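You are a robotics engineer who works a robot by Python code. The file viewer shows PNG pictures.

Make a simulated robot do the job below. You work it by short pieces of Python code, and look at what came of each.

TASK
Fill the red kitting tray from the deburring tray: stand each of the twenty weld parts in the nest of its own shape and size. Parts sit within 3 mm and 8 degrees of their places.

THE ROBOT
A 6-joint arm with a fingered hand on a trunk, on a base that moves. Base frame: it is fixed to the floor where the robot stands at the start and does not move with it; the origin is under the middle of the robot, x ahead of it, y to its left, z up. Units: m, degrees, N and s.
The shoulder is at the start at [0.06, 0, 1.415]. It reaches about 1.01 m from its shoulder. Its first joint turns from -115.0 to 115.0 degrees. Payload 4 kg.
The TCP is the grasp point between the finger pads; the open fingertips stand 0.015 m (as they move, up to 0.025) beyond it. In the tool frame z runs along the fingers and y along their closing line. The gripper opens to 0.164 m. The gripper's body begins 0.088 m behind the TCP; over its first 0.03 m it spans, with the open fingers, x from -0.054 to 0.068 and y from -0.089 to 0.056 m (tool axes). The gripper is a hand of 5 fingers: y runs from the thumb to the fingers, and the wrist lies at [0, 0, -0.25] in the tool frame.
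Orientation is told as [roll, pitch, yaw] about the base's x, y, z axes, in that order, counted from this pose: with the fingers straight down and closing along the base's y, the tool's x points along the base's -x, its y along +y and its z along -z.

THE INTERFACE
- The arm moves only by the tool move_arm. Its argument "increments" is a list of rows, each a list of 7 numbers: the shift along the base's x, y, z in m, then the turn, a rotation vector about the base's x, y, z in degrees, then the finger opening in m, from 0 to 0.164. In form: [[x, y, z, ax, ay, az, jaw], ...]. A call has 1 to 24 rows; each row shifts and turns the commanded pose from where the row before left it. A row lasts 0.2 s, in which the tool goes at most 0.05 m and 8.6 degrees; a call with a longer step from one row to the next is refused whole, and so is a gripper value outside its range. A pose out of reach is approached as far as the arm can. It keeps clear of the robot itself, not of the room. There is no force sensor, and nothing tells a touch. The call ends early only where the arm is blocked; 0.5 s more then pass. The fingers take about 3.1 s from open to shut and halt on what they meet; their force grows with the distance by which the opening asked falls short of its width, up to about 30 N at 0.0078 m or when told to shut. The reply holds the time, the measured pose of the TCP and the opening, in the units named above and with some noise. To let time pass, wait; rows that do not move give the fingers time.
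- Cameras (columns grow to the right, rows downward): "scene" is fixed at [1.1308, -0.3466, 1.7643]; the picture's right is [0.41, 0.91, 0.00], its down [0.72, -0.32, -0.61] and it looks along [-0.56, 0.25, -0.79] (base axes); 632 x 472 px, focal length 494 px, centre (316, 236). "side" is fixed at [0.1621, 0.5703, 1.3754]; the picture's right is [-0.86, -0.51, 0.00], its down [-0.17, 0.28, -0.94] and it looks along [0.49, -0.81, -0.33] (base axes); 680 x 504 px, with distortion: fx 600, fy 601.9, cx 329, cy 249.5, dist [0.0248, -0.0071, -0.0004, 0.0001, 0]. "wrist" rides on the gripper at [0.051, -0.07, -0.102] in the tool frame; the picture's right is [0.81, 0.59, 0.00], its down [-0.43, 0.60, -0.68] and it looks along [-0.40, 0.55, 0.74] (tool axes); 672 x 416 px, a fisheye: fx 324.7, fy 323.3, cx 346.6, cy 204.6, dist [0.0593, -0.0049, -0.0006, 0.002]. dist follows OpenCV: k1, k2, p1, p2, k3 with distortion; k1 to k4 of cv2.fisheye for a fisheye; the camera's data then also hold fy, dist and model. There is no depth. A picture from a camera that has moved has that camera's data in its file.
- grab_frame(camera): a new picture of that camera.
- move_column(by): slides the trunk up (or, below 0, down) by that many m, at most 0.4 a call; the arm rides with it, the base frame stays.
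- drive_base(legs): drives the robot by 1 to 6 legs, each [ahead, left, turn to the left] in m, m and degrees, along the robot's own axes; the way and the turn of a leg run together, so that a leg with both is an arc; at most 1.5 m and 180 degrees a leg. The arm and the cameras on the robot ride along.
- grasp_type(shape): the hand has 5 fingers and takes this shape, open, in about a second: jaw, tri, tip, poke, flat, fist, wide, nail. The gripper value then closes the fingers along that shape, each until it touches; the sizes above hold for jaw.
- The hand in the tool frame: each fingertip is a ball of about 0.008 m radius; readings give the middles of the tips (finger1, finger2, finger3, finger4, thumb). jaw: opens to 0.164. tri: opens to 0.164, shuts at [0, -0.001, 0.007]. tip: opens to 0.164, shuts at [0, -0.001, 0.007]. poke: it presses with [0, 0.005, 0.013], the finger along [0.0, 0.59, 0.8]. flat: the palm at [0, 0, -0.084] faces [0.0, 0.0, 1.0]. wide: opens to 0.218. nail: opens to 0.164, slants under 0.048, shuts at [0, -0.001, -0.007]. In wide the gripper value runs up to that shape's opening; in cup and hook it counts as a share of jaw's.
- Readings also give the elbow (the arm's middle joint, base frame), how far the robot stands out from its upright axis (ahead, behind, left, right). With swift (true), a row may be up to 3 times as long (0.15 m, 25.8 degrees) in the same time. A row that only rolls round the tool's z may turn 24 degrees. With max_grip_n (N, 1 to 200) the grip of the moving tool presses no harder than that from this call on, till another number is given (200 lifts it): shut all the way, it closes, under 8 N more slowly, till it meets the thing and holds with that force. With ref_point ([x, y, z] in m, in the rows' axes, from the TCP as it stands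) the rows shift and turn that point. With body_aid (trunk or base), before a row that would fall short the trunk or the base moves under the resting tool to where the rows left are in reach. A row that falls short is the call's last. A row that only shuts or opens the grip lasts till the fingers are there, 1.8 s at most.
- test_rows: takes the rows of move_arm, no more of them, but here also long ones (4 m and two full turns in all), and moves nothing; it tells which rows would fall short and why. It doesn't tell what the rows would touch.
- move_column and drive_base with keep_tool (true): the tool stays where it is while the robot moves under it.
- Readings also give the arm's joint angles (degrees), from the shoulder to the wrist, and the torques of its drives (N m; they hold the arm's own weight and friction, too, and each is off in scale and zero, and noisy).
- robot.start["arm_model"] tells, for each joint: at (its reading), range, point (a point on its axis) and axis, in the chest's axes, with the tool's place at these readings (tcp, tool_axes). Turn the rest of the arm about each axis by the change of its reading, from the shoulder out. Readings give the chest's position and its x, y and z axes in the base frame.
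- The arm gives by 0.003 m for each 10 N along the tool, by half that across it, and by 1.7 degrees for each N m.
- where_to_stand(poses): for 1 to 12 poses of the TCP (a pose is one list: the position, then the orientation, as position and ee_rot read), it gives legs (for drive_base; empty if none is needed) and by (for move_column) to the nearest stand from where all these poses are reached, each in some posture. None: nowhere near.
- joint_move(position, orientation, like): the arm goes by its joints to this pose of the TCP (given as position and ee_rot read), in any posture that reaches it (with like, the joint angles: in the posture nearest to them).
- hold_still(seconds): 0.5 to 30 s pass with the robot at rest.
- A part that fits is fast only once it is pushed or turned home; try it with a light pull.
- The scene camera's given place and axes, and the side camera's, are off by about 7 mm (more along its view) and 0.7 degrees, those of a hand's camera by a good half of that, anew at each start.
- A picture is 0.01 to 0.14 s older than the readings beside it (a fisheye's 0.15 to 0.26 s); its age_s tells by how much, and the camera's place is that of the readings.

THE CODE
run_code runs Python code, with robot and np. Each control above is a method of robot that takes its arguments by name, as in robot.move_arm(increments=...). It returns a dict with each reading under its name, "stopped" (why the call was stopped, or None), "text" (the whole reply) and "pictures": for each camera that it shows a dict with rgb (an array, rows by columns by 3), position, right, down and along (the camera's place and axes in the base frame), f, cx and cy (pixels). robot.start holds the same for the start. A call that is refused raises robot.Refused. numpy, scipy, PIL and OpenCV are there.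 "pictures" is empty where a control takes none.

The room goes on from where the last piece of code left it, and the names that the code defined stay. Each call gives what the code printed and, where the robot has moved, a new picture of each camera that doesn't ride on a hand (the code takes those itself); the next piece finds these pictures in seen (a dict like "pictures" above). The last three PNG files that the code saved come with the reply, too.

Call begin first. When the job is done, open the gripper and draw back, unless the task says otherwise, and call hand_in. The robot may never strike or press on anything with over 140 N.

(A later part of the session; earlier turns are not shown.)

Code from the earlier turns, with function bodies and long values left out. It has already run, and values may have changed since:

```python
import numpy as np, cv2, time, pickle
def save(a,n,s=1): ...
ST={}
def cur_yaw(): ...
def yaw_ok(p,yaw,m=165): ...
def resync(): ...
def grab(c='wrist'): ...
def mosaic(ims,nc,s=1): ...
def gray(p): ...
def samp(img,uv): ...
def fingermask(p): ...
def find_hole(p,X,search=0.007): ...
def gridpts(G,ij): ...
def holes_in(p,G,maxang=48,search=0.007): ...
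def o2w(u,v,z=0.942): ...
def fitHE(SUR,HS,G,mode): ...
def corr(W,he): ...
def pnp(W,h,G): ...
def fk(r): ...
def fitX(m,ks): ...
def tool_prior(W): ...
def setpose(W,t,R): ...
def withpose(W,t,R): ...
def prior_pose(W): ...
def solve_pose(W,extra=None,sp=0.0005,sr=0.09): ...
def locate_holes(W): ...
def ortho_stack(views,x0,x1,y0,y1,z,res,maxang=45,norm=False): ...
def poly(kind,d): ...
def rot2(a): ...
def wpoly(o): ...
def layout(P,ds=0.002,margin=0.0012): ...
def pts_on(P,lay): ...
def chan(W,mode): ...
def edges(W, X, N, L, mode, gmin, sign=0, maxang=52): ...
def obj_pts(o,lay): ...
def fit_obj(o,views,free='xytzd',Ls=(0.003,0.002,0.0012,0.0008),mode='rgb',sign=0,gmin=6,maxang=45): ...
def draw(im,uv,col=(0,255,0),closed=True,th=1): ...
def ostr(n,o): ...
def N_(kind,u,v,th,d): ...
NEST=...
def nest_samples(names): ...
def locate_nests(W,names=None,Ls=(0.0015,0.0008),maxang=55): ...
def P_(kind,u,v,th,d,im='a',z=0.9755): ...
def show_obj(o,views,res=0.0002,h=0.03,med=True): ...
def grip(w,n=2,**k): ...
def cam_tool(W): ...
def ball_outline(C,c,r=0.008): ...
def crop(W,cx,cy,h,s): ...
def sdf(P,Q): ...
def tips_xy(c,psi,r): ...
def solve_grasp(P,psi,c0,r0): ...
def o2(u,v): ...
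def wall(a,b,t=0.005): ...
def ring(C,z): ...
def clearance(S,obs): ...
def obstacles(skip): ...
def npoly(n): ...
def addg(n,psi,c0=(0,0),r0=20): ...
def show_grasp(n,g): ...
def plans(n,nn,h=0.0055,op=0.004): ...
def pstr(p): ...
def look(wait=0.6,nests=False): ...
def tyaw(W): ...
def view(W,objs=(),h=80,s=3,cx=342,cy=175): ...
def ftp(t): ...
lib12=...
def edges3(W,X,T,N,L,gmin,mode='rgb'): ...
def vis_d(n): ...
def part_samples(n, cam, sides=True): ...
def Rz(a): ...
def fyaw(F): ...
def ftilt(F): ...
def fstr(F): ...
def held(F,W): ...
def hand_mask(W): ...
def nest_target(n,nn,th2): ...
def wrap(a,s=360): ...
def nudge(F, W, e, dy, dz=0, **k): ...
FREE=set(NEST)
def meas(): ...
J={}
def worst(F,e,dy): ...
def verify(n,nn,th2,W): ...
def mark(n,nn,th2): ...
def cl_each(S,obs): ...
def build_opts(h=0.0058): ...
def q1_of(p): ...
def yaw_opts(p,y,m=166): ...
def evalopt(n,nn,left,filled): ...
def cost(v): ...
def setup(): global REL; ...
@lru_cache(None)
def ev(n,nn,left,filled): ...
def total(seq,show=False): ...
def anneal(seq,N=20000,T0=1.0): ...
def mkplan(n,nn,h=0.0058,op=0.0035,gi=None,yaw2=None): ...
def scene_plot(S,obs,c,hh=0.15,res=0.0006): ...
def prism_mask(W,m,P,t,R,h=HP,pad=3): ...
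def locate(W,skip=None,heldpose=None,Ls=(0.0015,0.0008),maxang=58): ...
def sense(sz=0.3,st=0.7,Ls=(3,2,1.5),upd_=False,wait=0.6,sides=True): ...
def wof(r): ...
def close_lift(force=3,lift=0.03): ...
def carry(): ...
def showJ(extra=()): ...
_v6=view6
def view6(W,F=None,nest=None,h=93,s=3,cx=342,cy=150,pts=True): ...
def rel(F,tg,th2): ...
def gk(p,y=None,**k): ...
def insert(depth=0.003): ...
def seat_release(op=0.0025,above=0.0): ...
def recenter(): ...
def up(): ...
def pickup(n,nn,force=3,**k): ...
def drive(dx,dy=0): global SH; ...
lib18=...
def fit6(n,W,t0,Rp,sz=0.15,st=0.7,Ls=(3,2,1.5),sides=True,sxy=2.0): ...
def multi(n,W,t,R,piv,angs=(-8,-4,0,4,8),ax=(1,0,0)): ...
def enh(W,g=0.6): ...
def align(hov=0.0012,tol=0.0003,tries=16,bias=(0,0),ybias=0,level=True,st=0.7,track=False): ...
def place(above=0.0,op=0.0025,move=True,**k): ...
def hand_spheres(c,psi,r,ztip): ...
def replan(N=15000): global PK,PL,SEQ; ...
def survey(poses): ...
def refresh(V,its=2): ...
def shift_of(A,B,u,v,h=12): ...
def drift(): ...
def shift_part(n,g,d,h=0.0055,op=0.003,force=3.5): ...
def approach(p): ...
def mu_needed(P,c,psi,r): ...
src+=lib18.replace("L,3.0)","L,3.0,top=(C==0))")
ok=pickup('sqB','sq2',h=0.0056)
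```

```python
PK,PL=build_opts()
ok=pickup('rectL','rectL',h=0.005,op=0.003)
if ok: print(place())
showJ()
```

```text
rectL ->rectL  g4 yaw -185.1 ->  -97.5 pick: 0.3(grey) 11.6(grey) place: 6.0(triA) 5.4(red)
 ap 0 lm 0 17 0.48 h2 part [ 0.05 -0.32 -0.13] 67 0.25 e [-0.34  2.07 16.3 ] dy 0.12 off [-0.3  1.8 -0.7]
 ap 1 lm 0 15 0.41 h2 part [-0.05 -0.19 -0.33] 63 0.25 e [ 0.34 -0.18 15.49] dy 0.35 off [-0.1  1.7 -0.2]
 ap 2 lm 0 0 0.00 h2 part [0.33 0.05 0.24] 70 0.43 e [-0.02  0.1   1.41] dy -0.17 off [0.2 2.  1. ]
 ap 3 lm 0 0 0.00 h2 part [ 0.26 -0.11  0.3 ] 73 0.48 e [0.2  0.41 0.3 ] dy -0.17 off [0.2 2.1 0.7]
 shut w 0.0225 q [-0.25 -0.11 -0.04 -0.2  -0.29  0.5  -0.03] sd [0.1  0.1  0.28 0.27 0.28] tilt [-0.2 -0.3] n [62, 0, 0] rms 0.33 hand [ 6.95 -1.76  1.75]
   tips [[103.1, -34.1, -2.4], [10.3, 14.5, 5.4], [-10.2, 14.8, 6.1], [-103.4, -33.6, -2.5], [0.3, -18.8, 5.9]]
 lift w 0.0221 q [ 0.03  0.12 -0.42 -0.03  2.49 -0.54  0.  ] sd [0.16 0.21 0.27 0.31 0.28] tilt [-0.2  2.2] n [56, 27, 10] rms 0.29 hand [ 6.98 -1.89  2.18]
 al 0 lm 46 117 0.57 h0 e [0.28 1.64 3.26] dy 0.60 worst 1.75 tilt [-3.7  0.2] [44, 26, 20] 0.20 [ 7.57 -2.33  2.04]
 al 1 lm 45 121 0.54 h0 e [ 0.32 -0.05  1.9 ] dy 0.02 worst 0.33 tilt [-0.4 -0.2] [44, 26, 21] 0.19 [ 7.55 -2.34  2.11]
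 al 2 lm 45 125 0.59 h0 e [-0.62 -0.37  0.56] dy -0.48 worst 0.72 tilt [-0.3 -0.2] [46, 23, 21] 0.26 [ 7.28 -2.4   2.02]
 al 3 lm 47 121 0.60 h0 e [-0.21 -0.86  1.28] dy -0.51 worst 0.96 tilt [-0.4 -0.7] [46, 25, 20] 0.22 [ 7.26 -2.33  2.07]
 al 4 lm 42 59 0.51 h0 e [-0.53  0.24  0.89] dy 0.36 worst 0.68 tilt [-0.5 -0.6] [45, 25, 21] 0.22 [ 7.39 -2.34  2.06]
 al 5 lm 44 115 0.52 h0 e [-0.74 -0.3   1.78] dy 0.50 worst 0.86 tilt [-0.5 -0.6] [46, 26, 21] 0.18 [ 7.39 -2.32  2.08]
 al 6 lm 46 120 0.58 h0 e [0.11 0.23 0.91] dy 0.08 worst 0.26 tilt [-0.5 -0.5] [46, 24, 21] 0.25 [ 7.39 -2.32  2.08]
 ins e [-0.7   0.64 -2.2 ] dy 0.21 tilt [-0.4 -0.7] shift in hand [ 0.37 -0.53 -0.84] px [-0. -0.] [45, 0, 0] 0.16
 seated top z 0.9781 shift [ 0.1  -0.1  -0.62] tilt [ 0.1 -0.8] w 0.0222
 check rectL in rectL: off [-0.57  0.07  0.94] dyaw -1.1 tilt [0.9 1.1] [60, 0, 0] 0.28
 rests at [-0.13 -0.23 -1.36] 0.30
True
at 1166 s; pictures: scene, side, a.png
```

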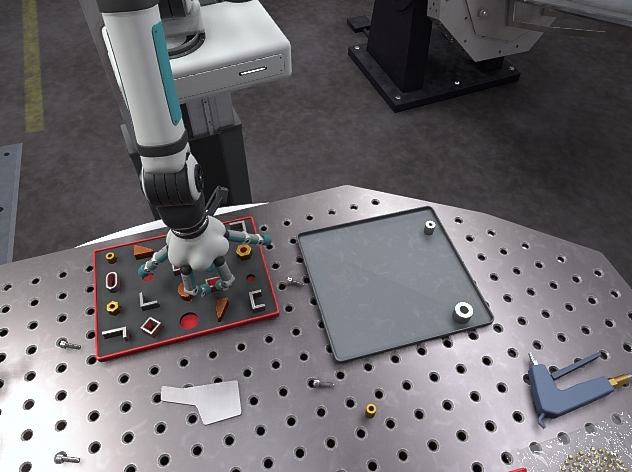

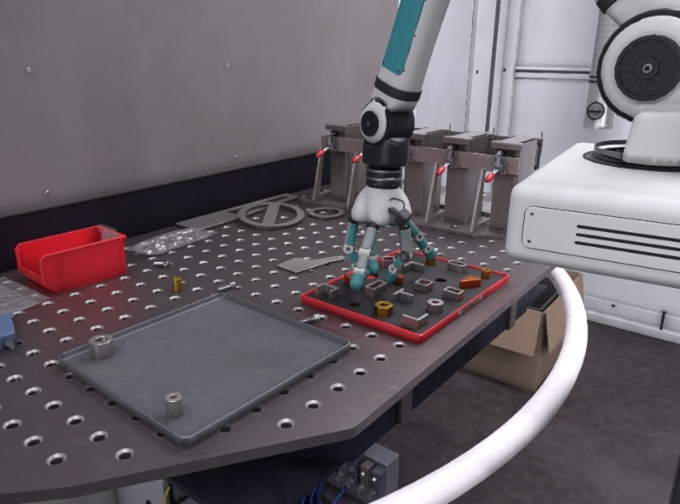

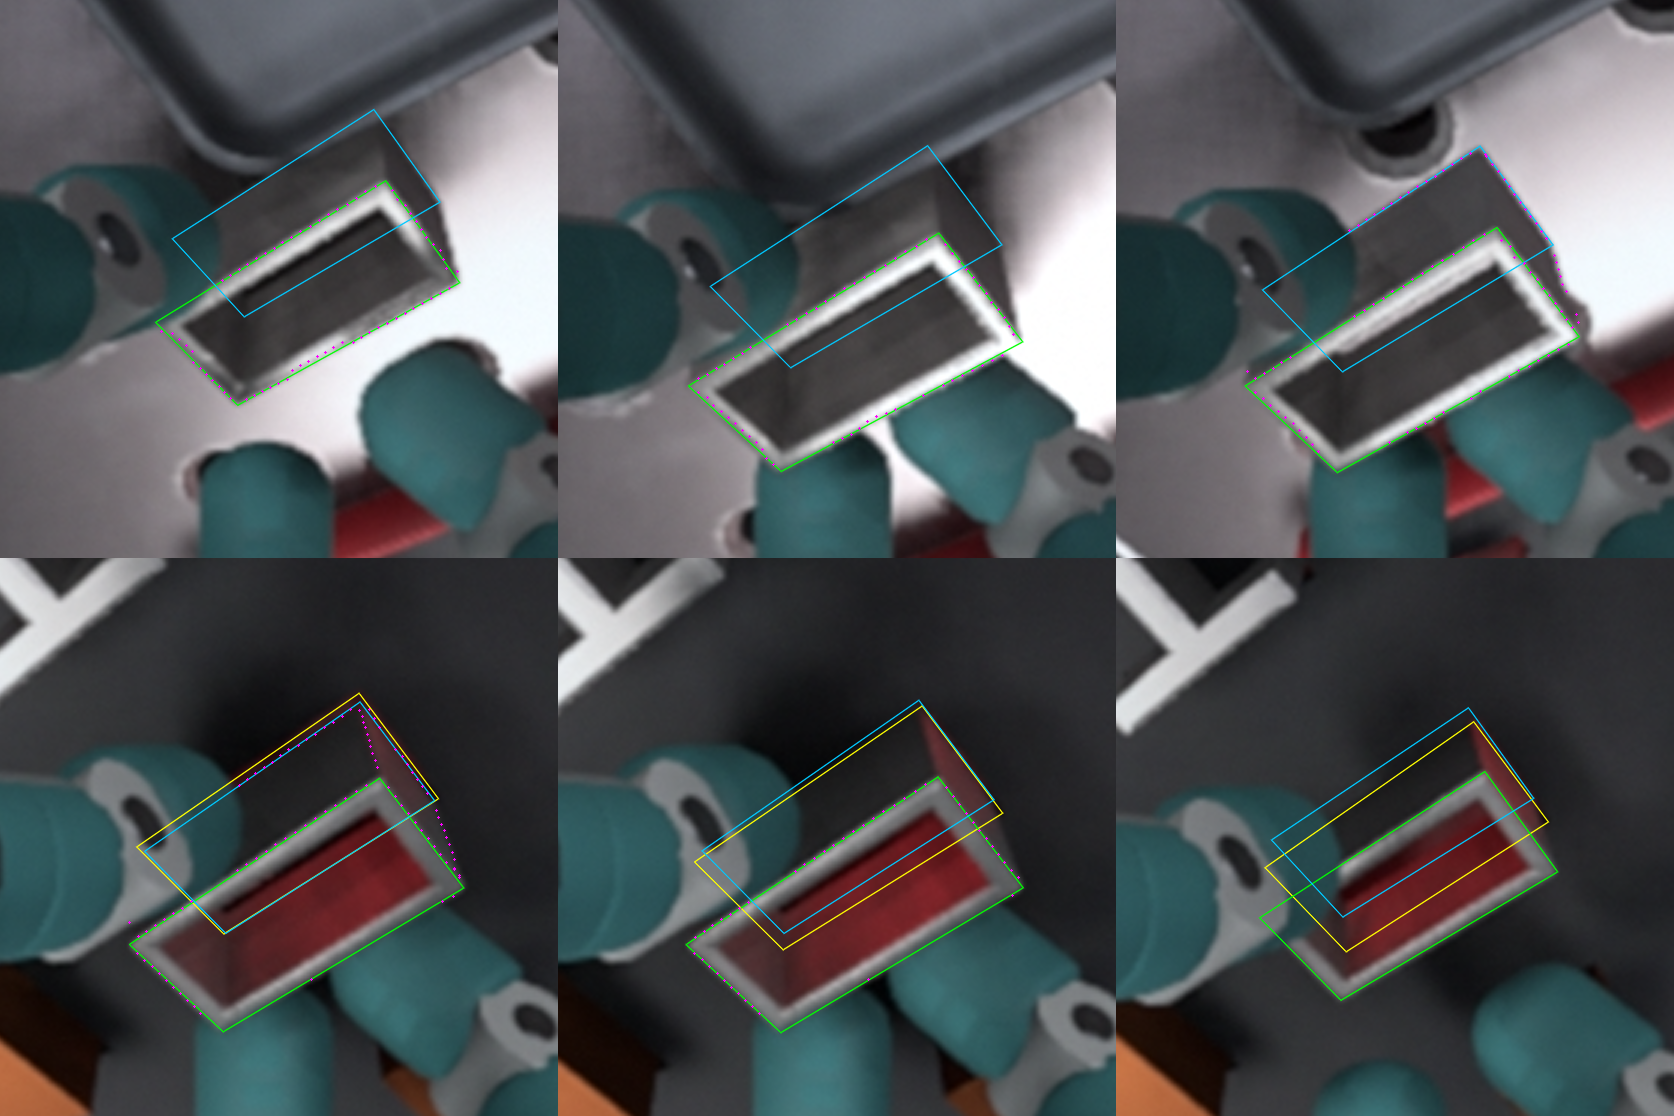

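```python
V3=survey([(0.63,-0.28,10),(0.63,-0.28,-110),(0.63,-0.28,-225),(0.56,-0.28,-225),(0.56,-0.28,-60),(0.56,-0.43,10),(0.56,-0.43,-110),(0.56,-0.43,-225),(0.63,-0.44,-200),(0.63,-0.44,-40)])
refresh(V3)
for nn in FREE:
    o=fit_obj(NEST[nn],V3,mode='nest',sign=1,gmin=5,Ls=(0.0012,0.0008),free='xy',maxang=38); print(nn,(o['xy']-NEST[nn]['xy'])*1e3,o.get('rms'),o['n'])
drift(); print(); replan(500)
```

```text
[(36.0, 181.0, 0.18), (73.0, 315.0, 0.23), (91.0, 353.0, 0.27), (64.0, 286.0, 0.21), (95.0, 320.0, 0.29), (83.0, 403.0, 0.22), (64.0, 236.0, 0.2), (32.0, 375.0, 0.19), (51.0, 349.0, 0.22), (28.0, 184.0, 0.26)]
c26     off [-0.58 -0.04] mm  dyaw   0.0 top 0.9778  n 56/3 rms 0.15
Lun     off [-0.29 -0.16] mm  dyaw  -1.8 top 0.9777  n 252/5 rms 0.18
LA      off [-0.6   0.06] mm  dyaw  -0.7 top 0.9778  n 63/2 rms 0.07
rectS   off [ 0.27 -0.51] mm  dyaw   0.2 top 0.9777  n 139/4 rms 0.18
triB    off [-0.77 -0.13] mm  dyaw  -0.9 top 0.9774  n 143/4 rms 0.17
U       off [0.6  0.21] mm  dyaw  -0.7 top 0.9778  n 239/4 rms 0.18
T       off [-0.66 -0.1 ] mm  dyaw   0.0 top 0.9778  n 307/7 rms 0.18
brassB  off [ 0.05 -0.56] mm  dyaw   0.0 top 0.9781  n 59/2 rms 0.17
sqA     off [-0.38 -0.82] mm  dyaw  -0.7 top 0.9777  n 182/4 rms 0.17
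LB      off [0.31 0.07] mm  dyaw  -0.2 top 0.9778  n 295/7 rms 0.16
hexS    off [-0.04 -0.85] mm  dyaw  -0.2 top 0.9776  n 109/5 rms 0.22
hexB    off [ 0.56 -0.46] mm  dyaw   0.7 top 0.9777  n 149/4 rms 0.22
triA    off [0.09 0.57] mm  dyaw   0.6 top 0.9778  n 231/5 rms 0.24
half    off [-0.55 -0.74] mm  dyaw  -0.6 top 0.9777  n 456/9 rms 0.24
oval    off [ 0.4  -0.02] mm  dyaw  -2.7 top 0.9777  n 123/4 rms 0.17
sqB     off [-0.07 -0.69] mm  dyaw   0.7 top 0.9778  n 307/8 rms 0.23
rectL   off [-0.06 -0.4 ] mm  dyaw  -0.9 top 0.9778  n 414/9 rms 0.17
c20 [ 0.0064 -0.0638] 0.24380946479624713 96
c16a [-0.0331  0.0129] 0.15827183773945314 141
c32 [-0.032  -0.0075] 0.2767717782524445 235
c32 (array([0.1, 0. ]), 1.0); c20 (array([-0. , -0.1]), 0.99); hexB None; triA None; grey c1 (array([-0. ,  0.1]), 0.98); grey c2 (array([-0. , -0.1]), 1.0); grey c3 None; LB (array([0.7, 0.6]), 0.47); rectL (array([-1.2,  2. ]), 0.19); bolt1 (array([-0.1,  0.2]), 0.97); bolt2 (array([ 0., -0.]), 1.0); bolt3 (array([-0., -0.]), 1.0); plate (array([0. , 0.1]), 1.0); gun (array([-0., -0.]), 1.0); red1 None; red2 (array([0.1, 0.5]), 0.9); red3 (array([-0., -0.]), 1.0); hole (array([-0.1, -0.1]), 1.0); 
c20    ->c20    g2 yaw -100 pick 6.0 place 6.0 yaw2 -175
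brassA ->c16a   g1 yaw -110 pick 6.0 place 5.3 yaw2 -215
c32    ->c32    g13 yaw 10 pick 6.0 place 4.8 yaw2 -185
at 1215 s; pictures: scene, side
```

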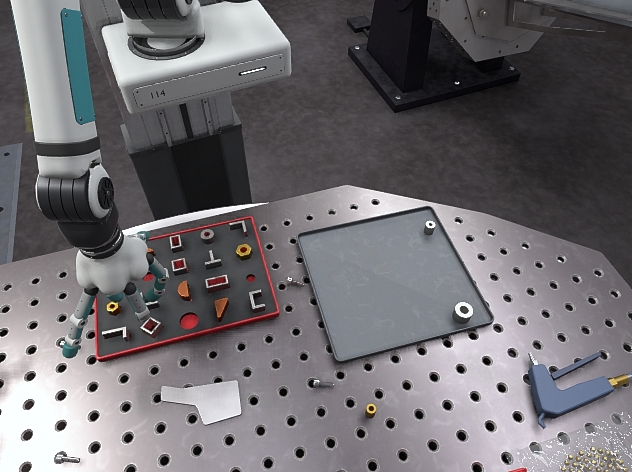

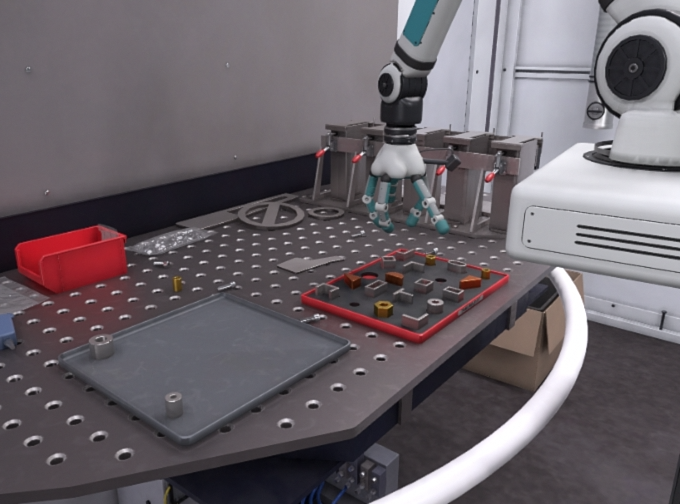

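```python
ok=pickup('c20','c20',h=0.0056)
if ok: print(place())
showJ()
```

```text
c20   ->c20    g2 yaw -100.0 -> -175.0 pick: 6.1(grey) 16.2(grey) place: 11.2(sqB) 9.6(red)
 ap 0 lm 0 0 0.00 h2 part [-0.14 -0.17  0.  ] 29 0.51 e [-0.95  1.35 15.03] dy 0.34 off [-1.1  1.2 -2. ]
 ap 1 lm 0 0 0.00 h3 part [-0.4  -0.35  0.  ] 26 0.28 e [ 0.18 -1.47 16.68] dy -0.10 off [-1.2 -0.5 -0.3]
 ap 2 lm 0 0 0.00 h2 part [-0.26 -0.2   0.  ] 27 0.28 e [-0.18 -0.89 16.5 ] dy -0.14 off [-1.2 -0.4  0.4]
 ap 3 lm 0 0 0.00 h2 part [-0.25  0.02  0.  ] 26 0.11 e [ 0.52  0.31 -0.18] dy -0.13 off [-0.6  0.1 -0.1]
 shut w 0.0169 q [ 0.96 -0.66  0.01 -0.03  0.01  0.    0.02] sd [0.23 0.15 0.3  0.3  0.01] tilt [-0.  0.] n [15, 0, 0] rms 0.28 hand [-0.97  0.16  0.37]
   tips [[101.3, -33.4, -2.0], [8.9, 13.0, 5.9], [-9.8, 14.0, 6.8], [-104.9, -34.1, -4.2], [0.0, -15.7, 6.4]]
 lift w 0.0169 q [ 0.35  0.11  0.   -1.16 -1.54  0.   -0.01] sd [0.27 0.25 0.51 0.83 0.01] tilt [-1.1 -1.6] n [17, 7, 9] rms 0.37 hand [-0.81  0.49  0.37]
 al 0 lm 2 152 0.38 h0 e [ 0.4  -0.77  4.42] dy 0.00 worst 0.86 tilt [-1.3  0.7] [17, 3, 7] 0.35 [-1.42  1.25  0.43]
 al 1 lm 0 146 0.42 h0 e [1.08 0.1  1.65] dy 0.00 worst 1.09 tilt [-1.2  0.6] [17, 5, 7] 0.31 [-1.    0.91  0.41]
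 al 2 lm 0 143 0.39 h0 e [-0.29  0.62  1.77] dy 0.00 worst 0.68 tilt [-1.1  0.9] [20, 8, 7] 0.32 [-1.08  0.4   0.41]
 al 3 lm 0 134 0.39 h0 e [-0.25  0.43  1.27] dy 0.00 worst 0.50 tilt [-1.1  0.4] [20, 7, 6] 0.41 [-1.16  0.61  0.43]
 al 4 lm 0 141 0.36 h0 e [-0.29  0.5   1.51] dy 0.00 worst 0.58 tilt [-1.1  0.4] [20, 8, 6] 0.41 [-1.15  0.61  0.43]
 al 5 lm 0 139 0.40 h0 e [-0.28 -0.4   1.22] dy 0.00 worst 0.49 tilt [-1.1  0.5] [20, 7, 6] 0.36 [-1.16  0.62  0.43]
 al 6 lm 2 136 0.36 h0 e [-0.38 -0.38  1.49] dy 0.00 worst 0.54 tilt [-1.1  0.5] [20, 7, 6] 0.41 [-1.15  0.62  0.43]
 al 7 lm 2 114 0.42 h0 e [-0.31 -0.14  1.61] dy 0.00 worst 0.34 tilt [-1.2  0.5] [20, 8, 6] 0.37 [-1.16  0.62  0.43]
 ins e [-0.5  -0.63 -2.07] dy 0.00 tilt [0.5 0.1] shift in hand [-0.79  1.21 -0.04] px [0.2 2.8] [20, 0, 0] 0.21
BLOCKED
False
at 1252 s; pictures: scene, side, a.png
```

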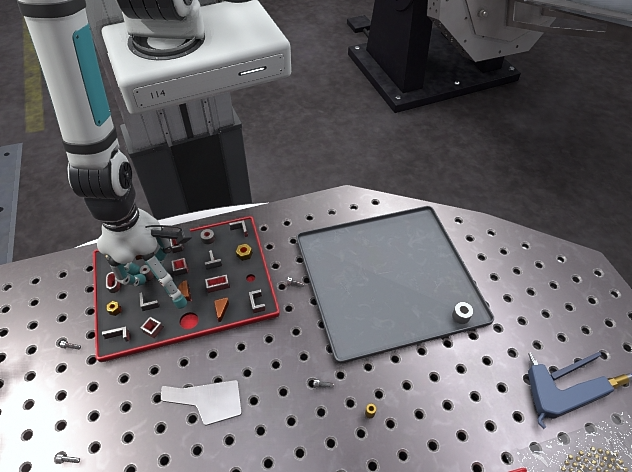

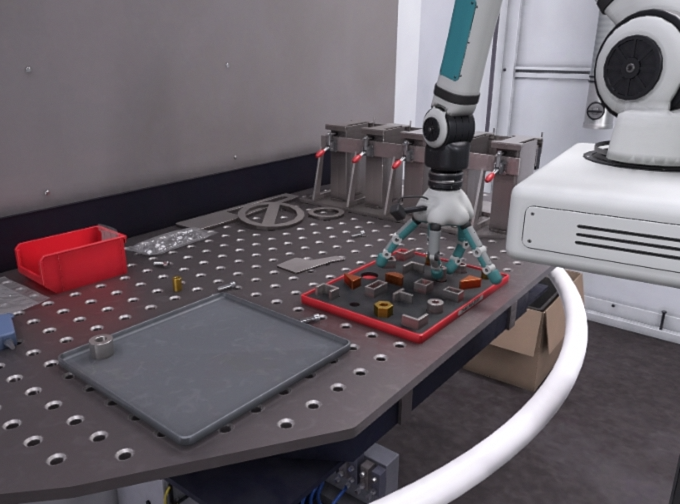

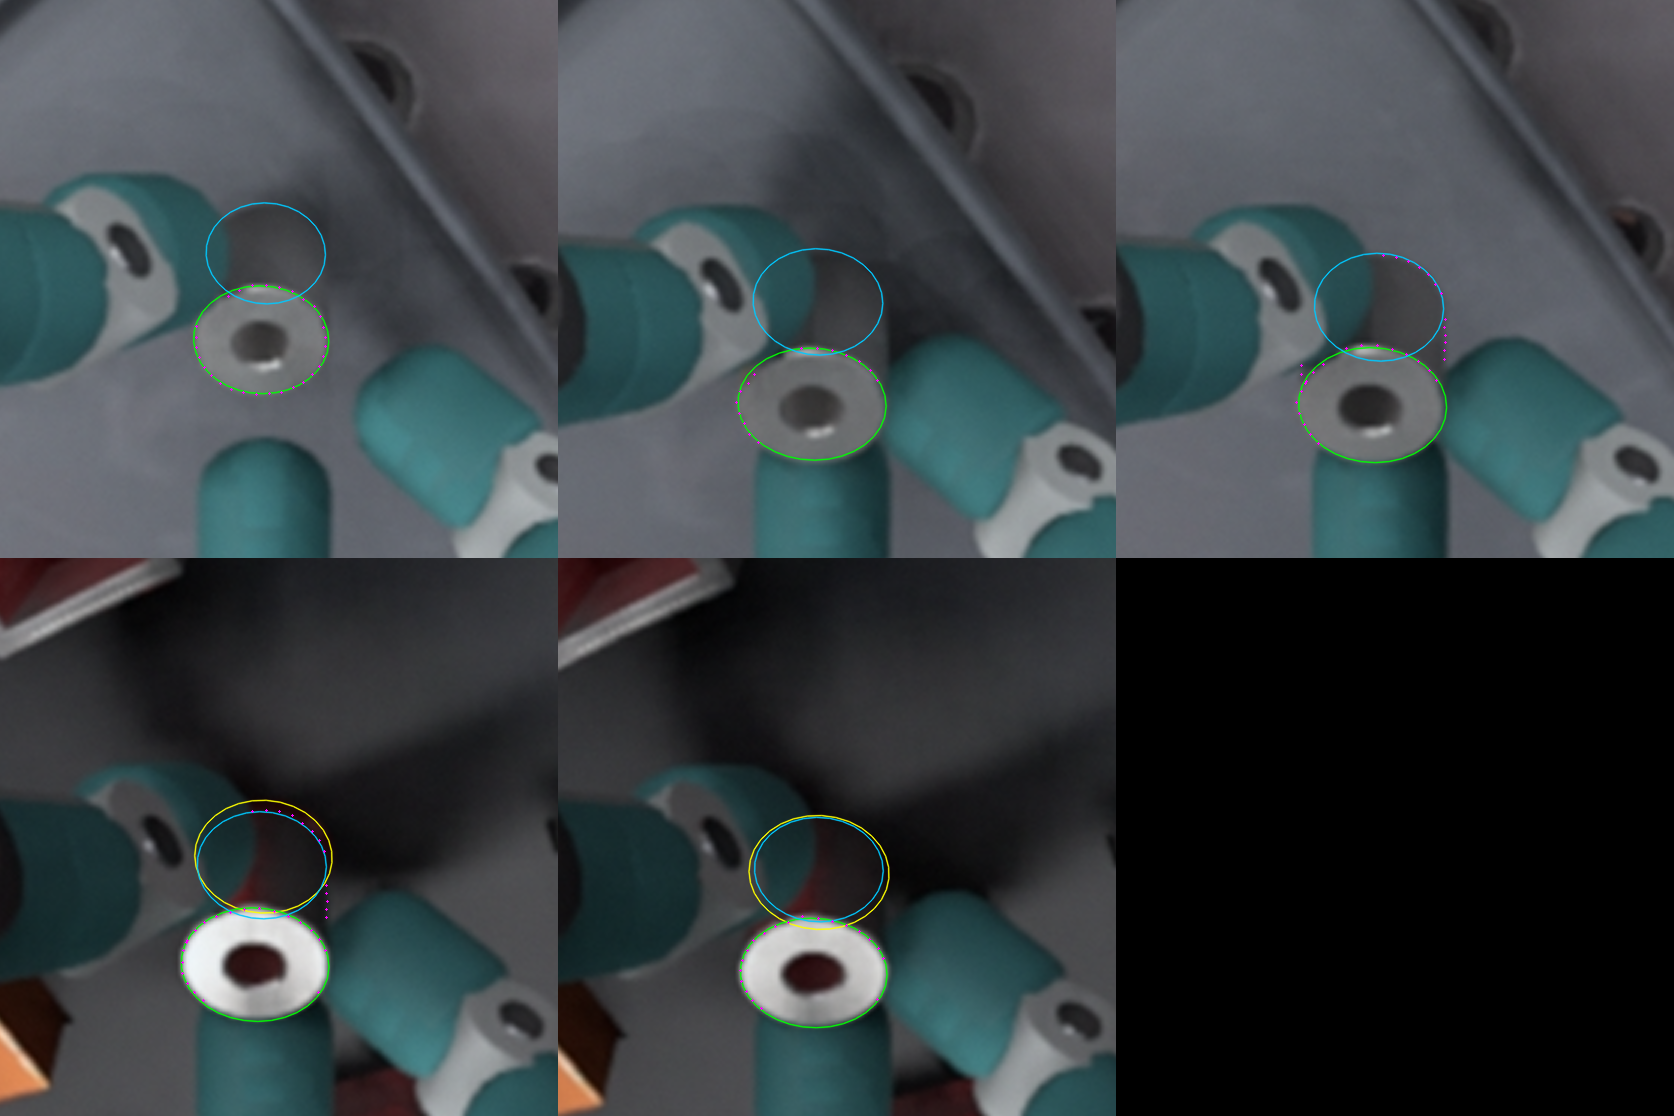

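```python
Wins=J['W']; Fins=J['Fl']
W=look(); print(locate(W,'c20',held(J['F'],W)))
Fs=[]
for dz in (0,0.001,0.002):
    t,R=held(J['F'],W); F=fit6('c20',W,t+[0,0,dz],R,sz=0.3,st=2.5,Ls=(4,3,2,1.5)); Fs.append(F); print(dz,fstr(F),np.round(rel(F,J['tg'],0)[0]*1e3,2))
save(mosaic([_v6(enh(V),Fx,NEST['c20'] if Fx else None,50,5,342,175) for V,Fx in ((J['Wh'],J['Fh']),(Wins,Fins),(W,Fs[1]),(J['Wh'],None),(Wins,None),(W,None))],3),'a.png')
```

```text
(0, 140, np.float64(0.42493742623045166))
0 q [-0.27 -0.38 -0.02  2.4  -0.61 -0.   -0.04] sd [0.16 0.22 0.92 0.65 0.01] tilt [ 1.3 -0.1] n [22, 7, 6] rms 0.15 hand [-1.46  0.97  0.46] [0.18 1.15 0.88]
0.001 q [ 0.19  0.27 -0.09  2.72 -0.41 -0.   -0.11] sd [0.16 0.22 0.85 0.64 0.01] tilt [1.6 0.1] n [21, 6, 6] rms 0.22 hand [-0.95  0.37 -0.48] [0.55 1.93 1.75]
0.002 q [ 0.64  0.87 -0.16  2.56 -0.34 -0.   -0.16] sd [0.16 0.23 0.94 0.72 0.01] tilt [1.5 0.1] n [19, 6, 7] rms 0.35 hand [-0.46 -0.19 -1.42] [0.96 2.47 2.72]
at 1252 s; pictures: scene, side, a.png
```

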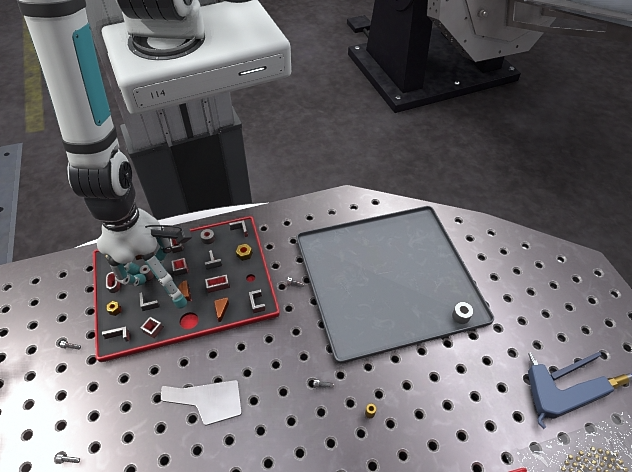

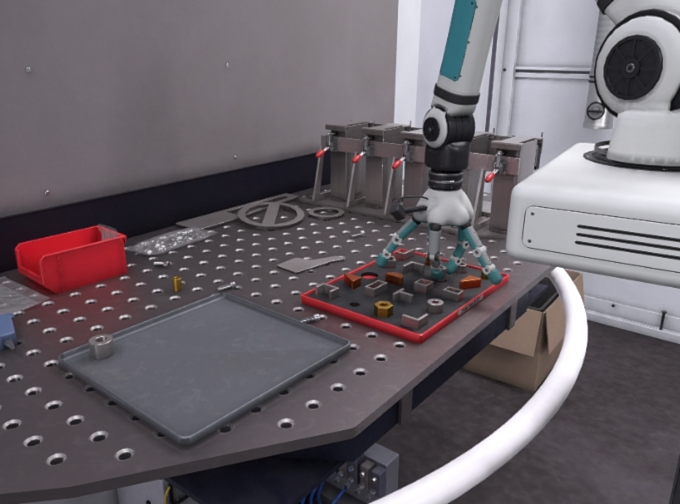

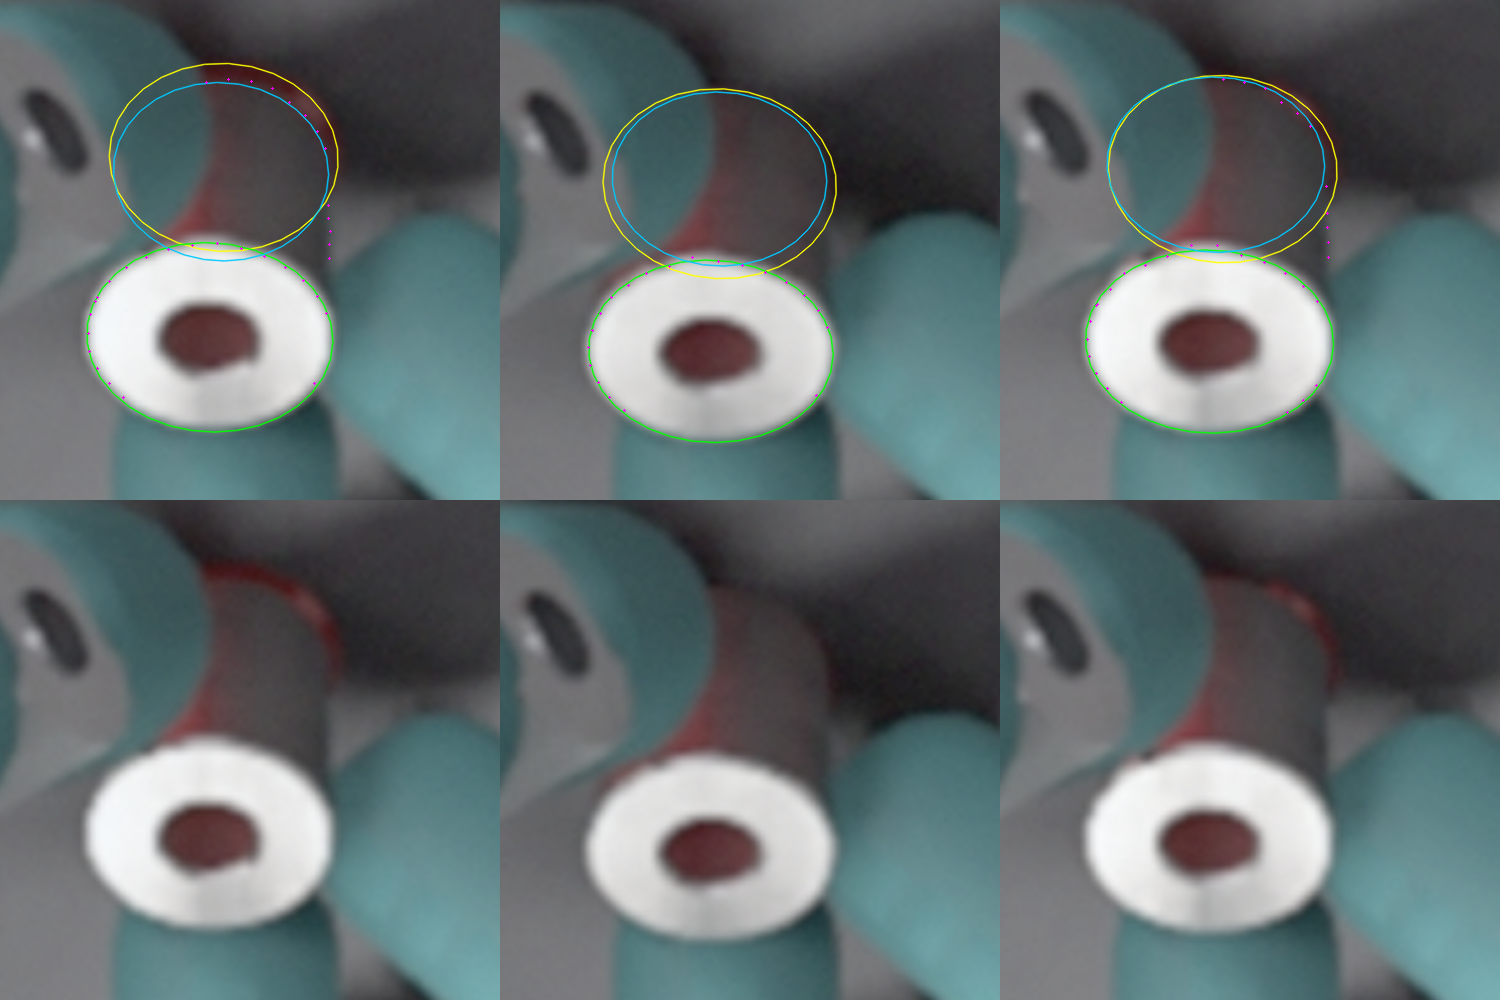

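```python
t,R=held(J['F'],W); J['F']=fit6('c20',W,t+[0,0,0.0005],Fs[0]['R'],sz=0.1,st=1.5,Ls=(3,2,1.5)); J['ims']=[]
gk(ST['cp']+[0,0,0.002])
print(place(move=False)); showJ()
```

```text
al 0 lm 0 146 0.34 h0 e [0.24 1.17 3.37] dy 0.00 worst 1.20 tilt [ 1.8 -0.2] [20, 7, 7] 0.13 [-1.18  0.67 -0.01]
 al 1 lm 0 145 0.36 h0 e [1.53 0.28 1.69] dy 0.00 worst 1.56 tilt [ 1.9 -0.3] [21, 7, 5] 0.18 [-1.17  0.66 -0.02]
 al 2 lm 0 139 0.31 h0 e [0.37 0.17 1.82] dy 0.00 worst 0.40 tilt [ 1.8 -0.2] [21, 7, 6] 0.17 [-1.17  0.66 -0.02]
 al 3 lm 5 136 0.38 h0 e [-0.21 -0.79  1.06] dy 0.00 worst 0.82 tilt [ 1.8 -0.3] [21, 6, 5] 0.14 [-1.18  0.67 -0.03]
 al 4 lm 3 136 0.37 h0 e [-0.14 -0.27  1.42] dy 0.00 worst 0.30 tilt [ 1.8 -0.2] [20, 7, 5] 0.16 [-1.17  0.66 -0.02]
 ins e [-0.99  0.31 -2.9 ] dy 0.00 tilt [ 1.7 -0.5] shift in hand [-0.29  0.27  0.47] px [-0.1 -0. ] [20, 0, 0] 0.09
 seated top z 0.9780 shift [-0.09 -0.01  0.08] tilt [ 1.2 -0.4] w 0.0173
 check c20 in c20: off [-0.84 -0.3   0.08] dyaw -0.0 tilt [0.4 0.2] [23, 0, 0] 0.06
 rests at [-0.88 -0.35 -0.  ] 0.12
True
at 1265 s; pictures: scene, side, a.png
```

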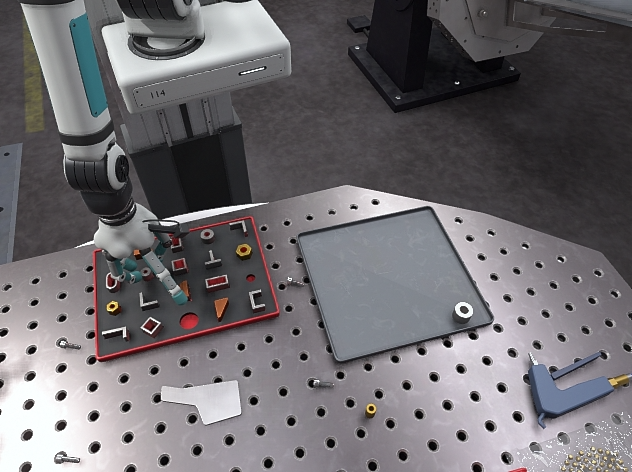

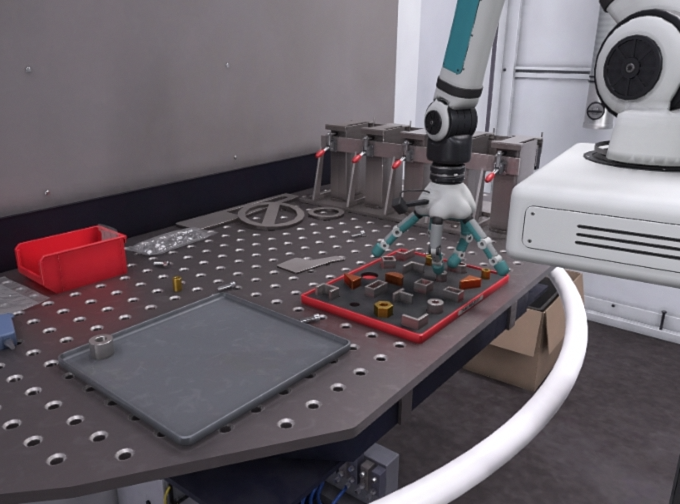

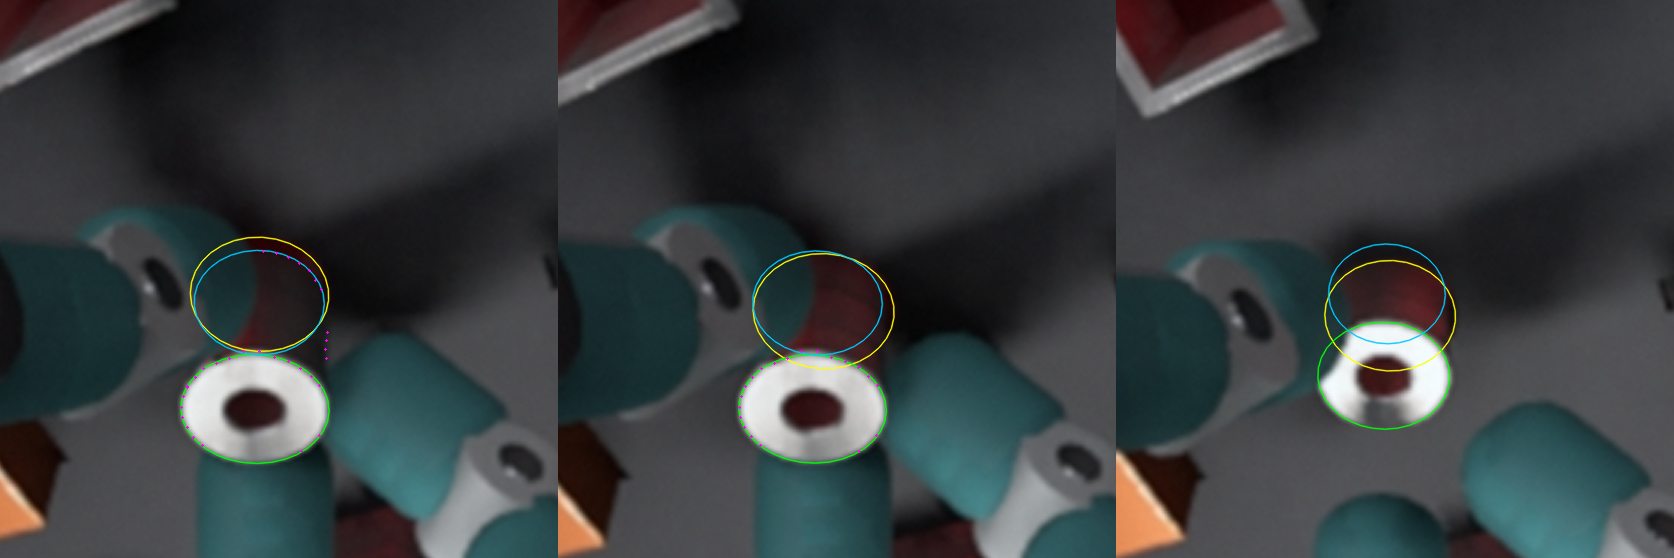

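```python
PK,PL=build_opts()
ok=pickup('c32','c32',h=0.0058,force=3.3)
if ok: print(place())
showJ()
```

```text
c32   ->c32    g13 yaw   10.0 -> -185.0 pick: 9.2(grey) 28.7(gun) place: 5.9(red) 8.1(sqB)
 ap 0 lm 0 0 0.00 h4 part [-0.13 -0.72 -0.  ] 56 0.40 e [ 1.44  0.91 17.01] dy 0.30 off [1.3 0.2 0. ]
 ap 1 lm 0 0 0.00 h3 part [-0.07 -0.55 -0.  ] 56 0.42 e [-0.36  0.11 14.72] dy 0.24 off [ 1.   0.5 -0.3]
 ap 2 lm 0 0 0.00 h1 part [-0.09 -0.7  -0.  ] 54 0.52 e [ 0.29 -0.49 -0.36] dy -0.06 off [ 1.4 -0.3 -0.5]
 shut w 0.0303 q [-0.3  -0.64  0.03  0.09 -0.25 -0.    0.12] sd [0.09 0.14 0.27 0.27 0.01] tilt [ 0.1 -0.3] n [40, 0, 0] rms 0.22 hand [ 0.6  -0.14  0.27]
   tips [[101.6, -33.2, -0.9], [13.7, 18.0, 6.2], [-14.0, 18.2, 7.7], [-101.0, -32.9, -1.0], [-0.8, -21.8, 6.0]]
 lift w 0.0297 q [-0.27 -0.3  -0.15  1.55 -1.52 -0.   -0.07] sd [0.14 0.24 0.45 0.38 0.01] tilt [ 1.5 -1.7] n [40, 14, 12] rms 0.25 hand [ 0.92 -0.39  0.42]
 al 0 lm 36 107 0.25 h1 e [-0.59  1.26  4.86] dy 0.00 worst 1.39 tilt [-0.4  1.1] [46, 15, 12] 0.26 [ 0.51 -0.12  0.6 ]
 al 1 lm 32 99 0.25 h1 e [ 0.71 -0.13  1.59] dy 0.00 worst 0.73 tilt [-0.5  1.2] [45, 16, 9] 0.30 [ 0.52 -0.14  0.58]
 al 2 lm 32 100 0.23 h1 e [-0.04 -0.02  0.96] dy 0.00 worst 0.05 tilt [-0.5  1.2] [46, 12, 12] 0.27 [ 0.51 -0.12  0.6 ]
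 ins e [ 0.08 -0.44 -4.03] dy 0.00 tilt [0.7 1.3] shift in hand [-0.43  0.37  0.84] px [-0.2 -0.3] [50, 0, 0] 0.15
 seated top z 0.9782 shift [-0.95  0.01  0.32] tilt [0.3 0.2] w 0.0297
 check c32 in c32: off [-0.23 -0.73  0.25] dyaw 0.0 tilt [ 0.5 -0.1] [53, 0, 0] 0.15
 rests at [-0.36 -0.85  0.  ] 0.17
True
at 1301 s; pictures: scene, side, a.png
```

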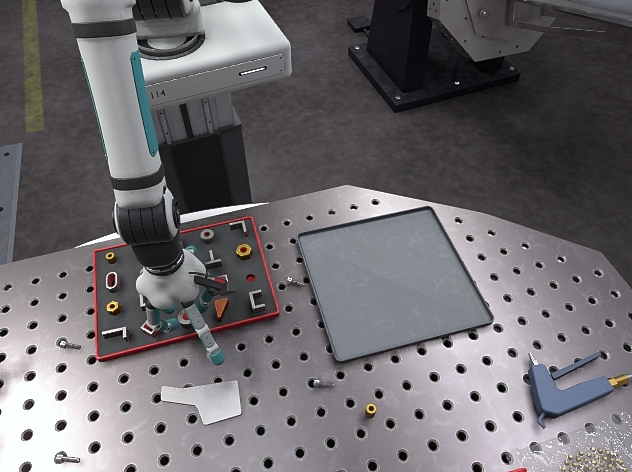

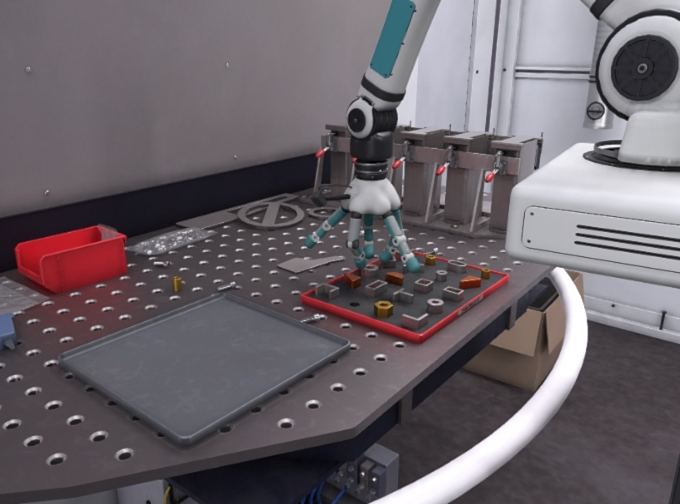

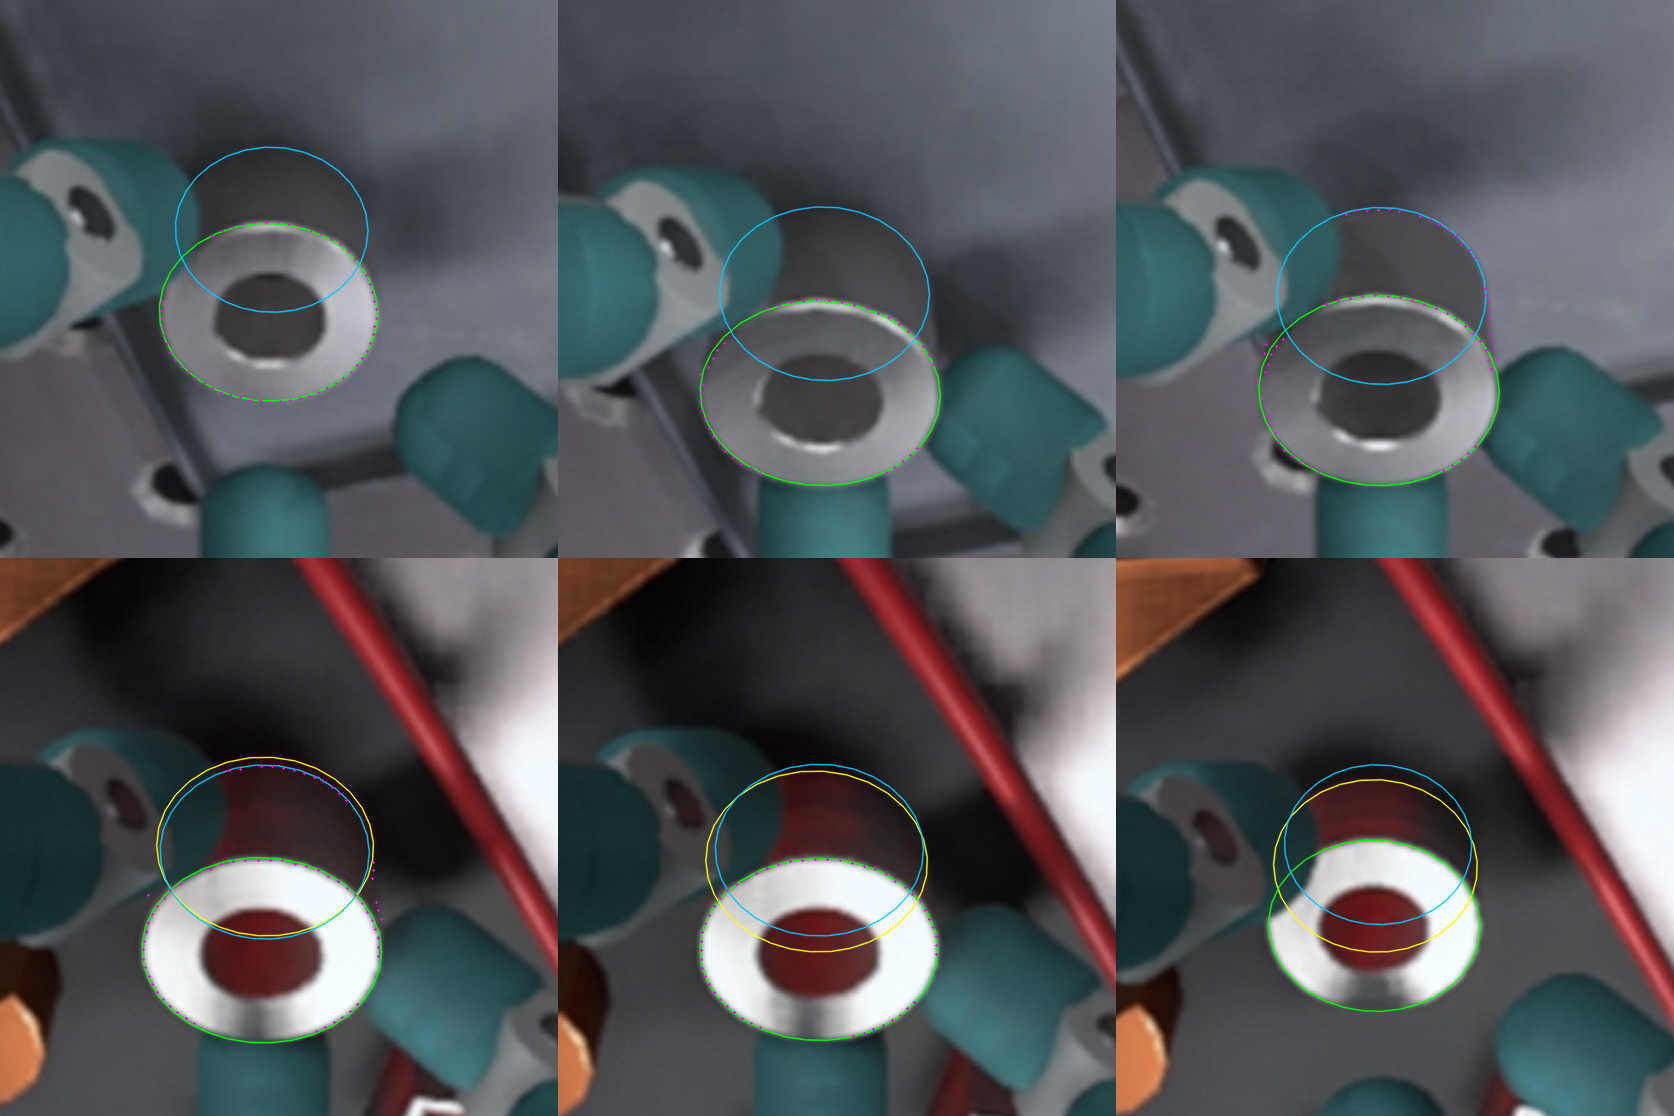

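```python
PK,PL=build_opts(); ok=pickup('brassA','c16a',h=0.0058); print('picked',ok); showJ()
```

```text
recentre [-0.8 -2.   0.4]
brassA->c16a   g1 yaw -110.0 -> -215.0 pick: 46.1(bolt) 14.4(bolt) place: 5.8(red) 8.3(red)
 ap 0 lm 0 0 0.00 h8 part [ 0.26 -0.09  0.  ] 25 0.69 e [ 0.39  2.84 16.91] dy 0.18 off [ 0.7  2.8 -0.1]
 ap 1 lm 0 0 0.00 h8 part [ 0.26 -0.21  0.  ] 26 0.43 e [ 0.22 -0.56 15.61] dy 0.19 off [0.9 2.1 0.5]
 ap 2 lm 0 0 0.00 h5 part [ 0.3  -0.11  0.  ] 29 0.52 e [-0.21 -0.62 -0.31] dy 0.17 off [ 0.6  1.9 -0.1]
 shut w 0.012 q [-0.61 -0.47  0.02 -0.08 -0.11  0.    0.17] sd [0.14 0.15 0.29 0.3  0.01] tilt [-0.1 -0.1] n [26, 0, 0] rms 0.48 hand [ 0.03 -0.38  0.36]
   tips [[102.7, -33.9, -2.0], [7.6, 11.4, 7.5], [-7.8, 11.1, 6.9], [-103.3, -34.1, -2.4], [0.0, -13.5, 7.4]]
 lift w 0.0118 q [ 0.07  0.36 -0.02 -2.52 -0.92  0.    0.02] sd [0.2  0.29 0.53 0.77 0.01] tilt [-2.6 -1. ] n [17, 6, 8] rms 0.23 hand [ 0.39 -0.44  0.38]
picked True
at 1314 s; pictures: scene, side, a.png
```

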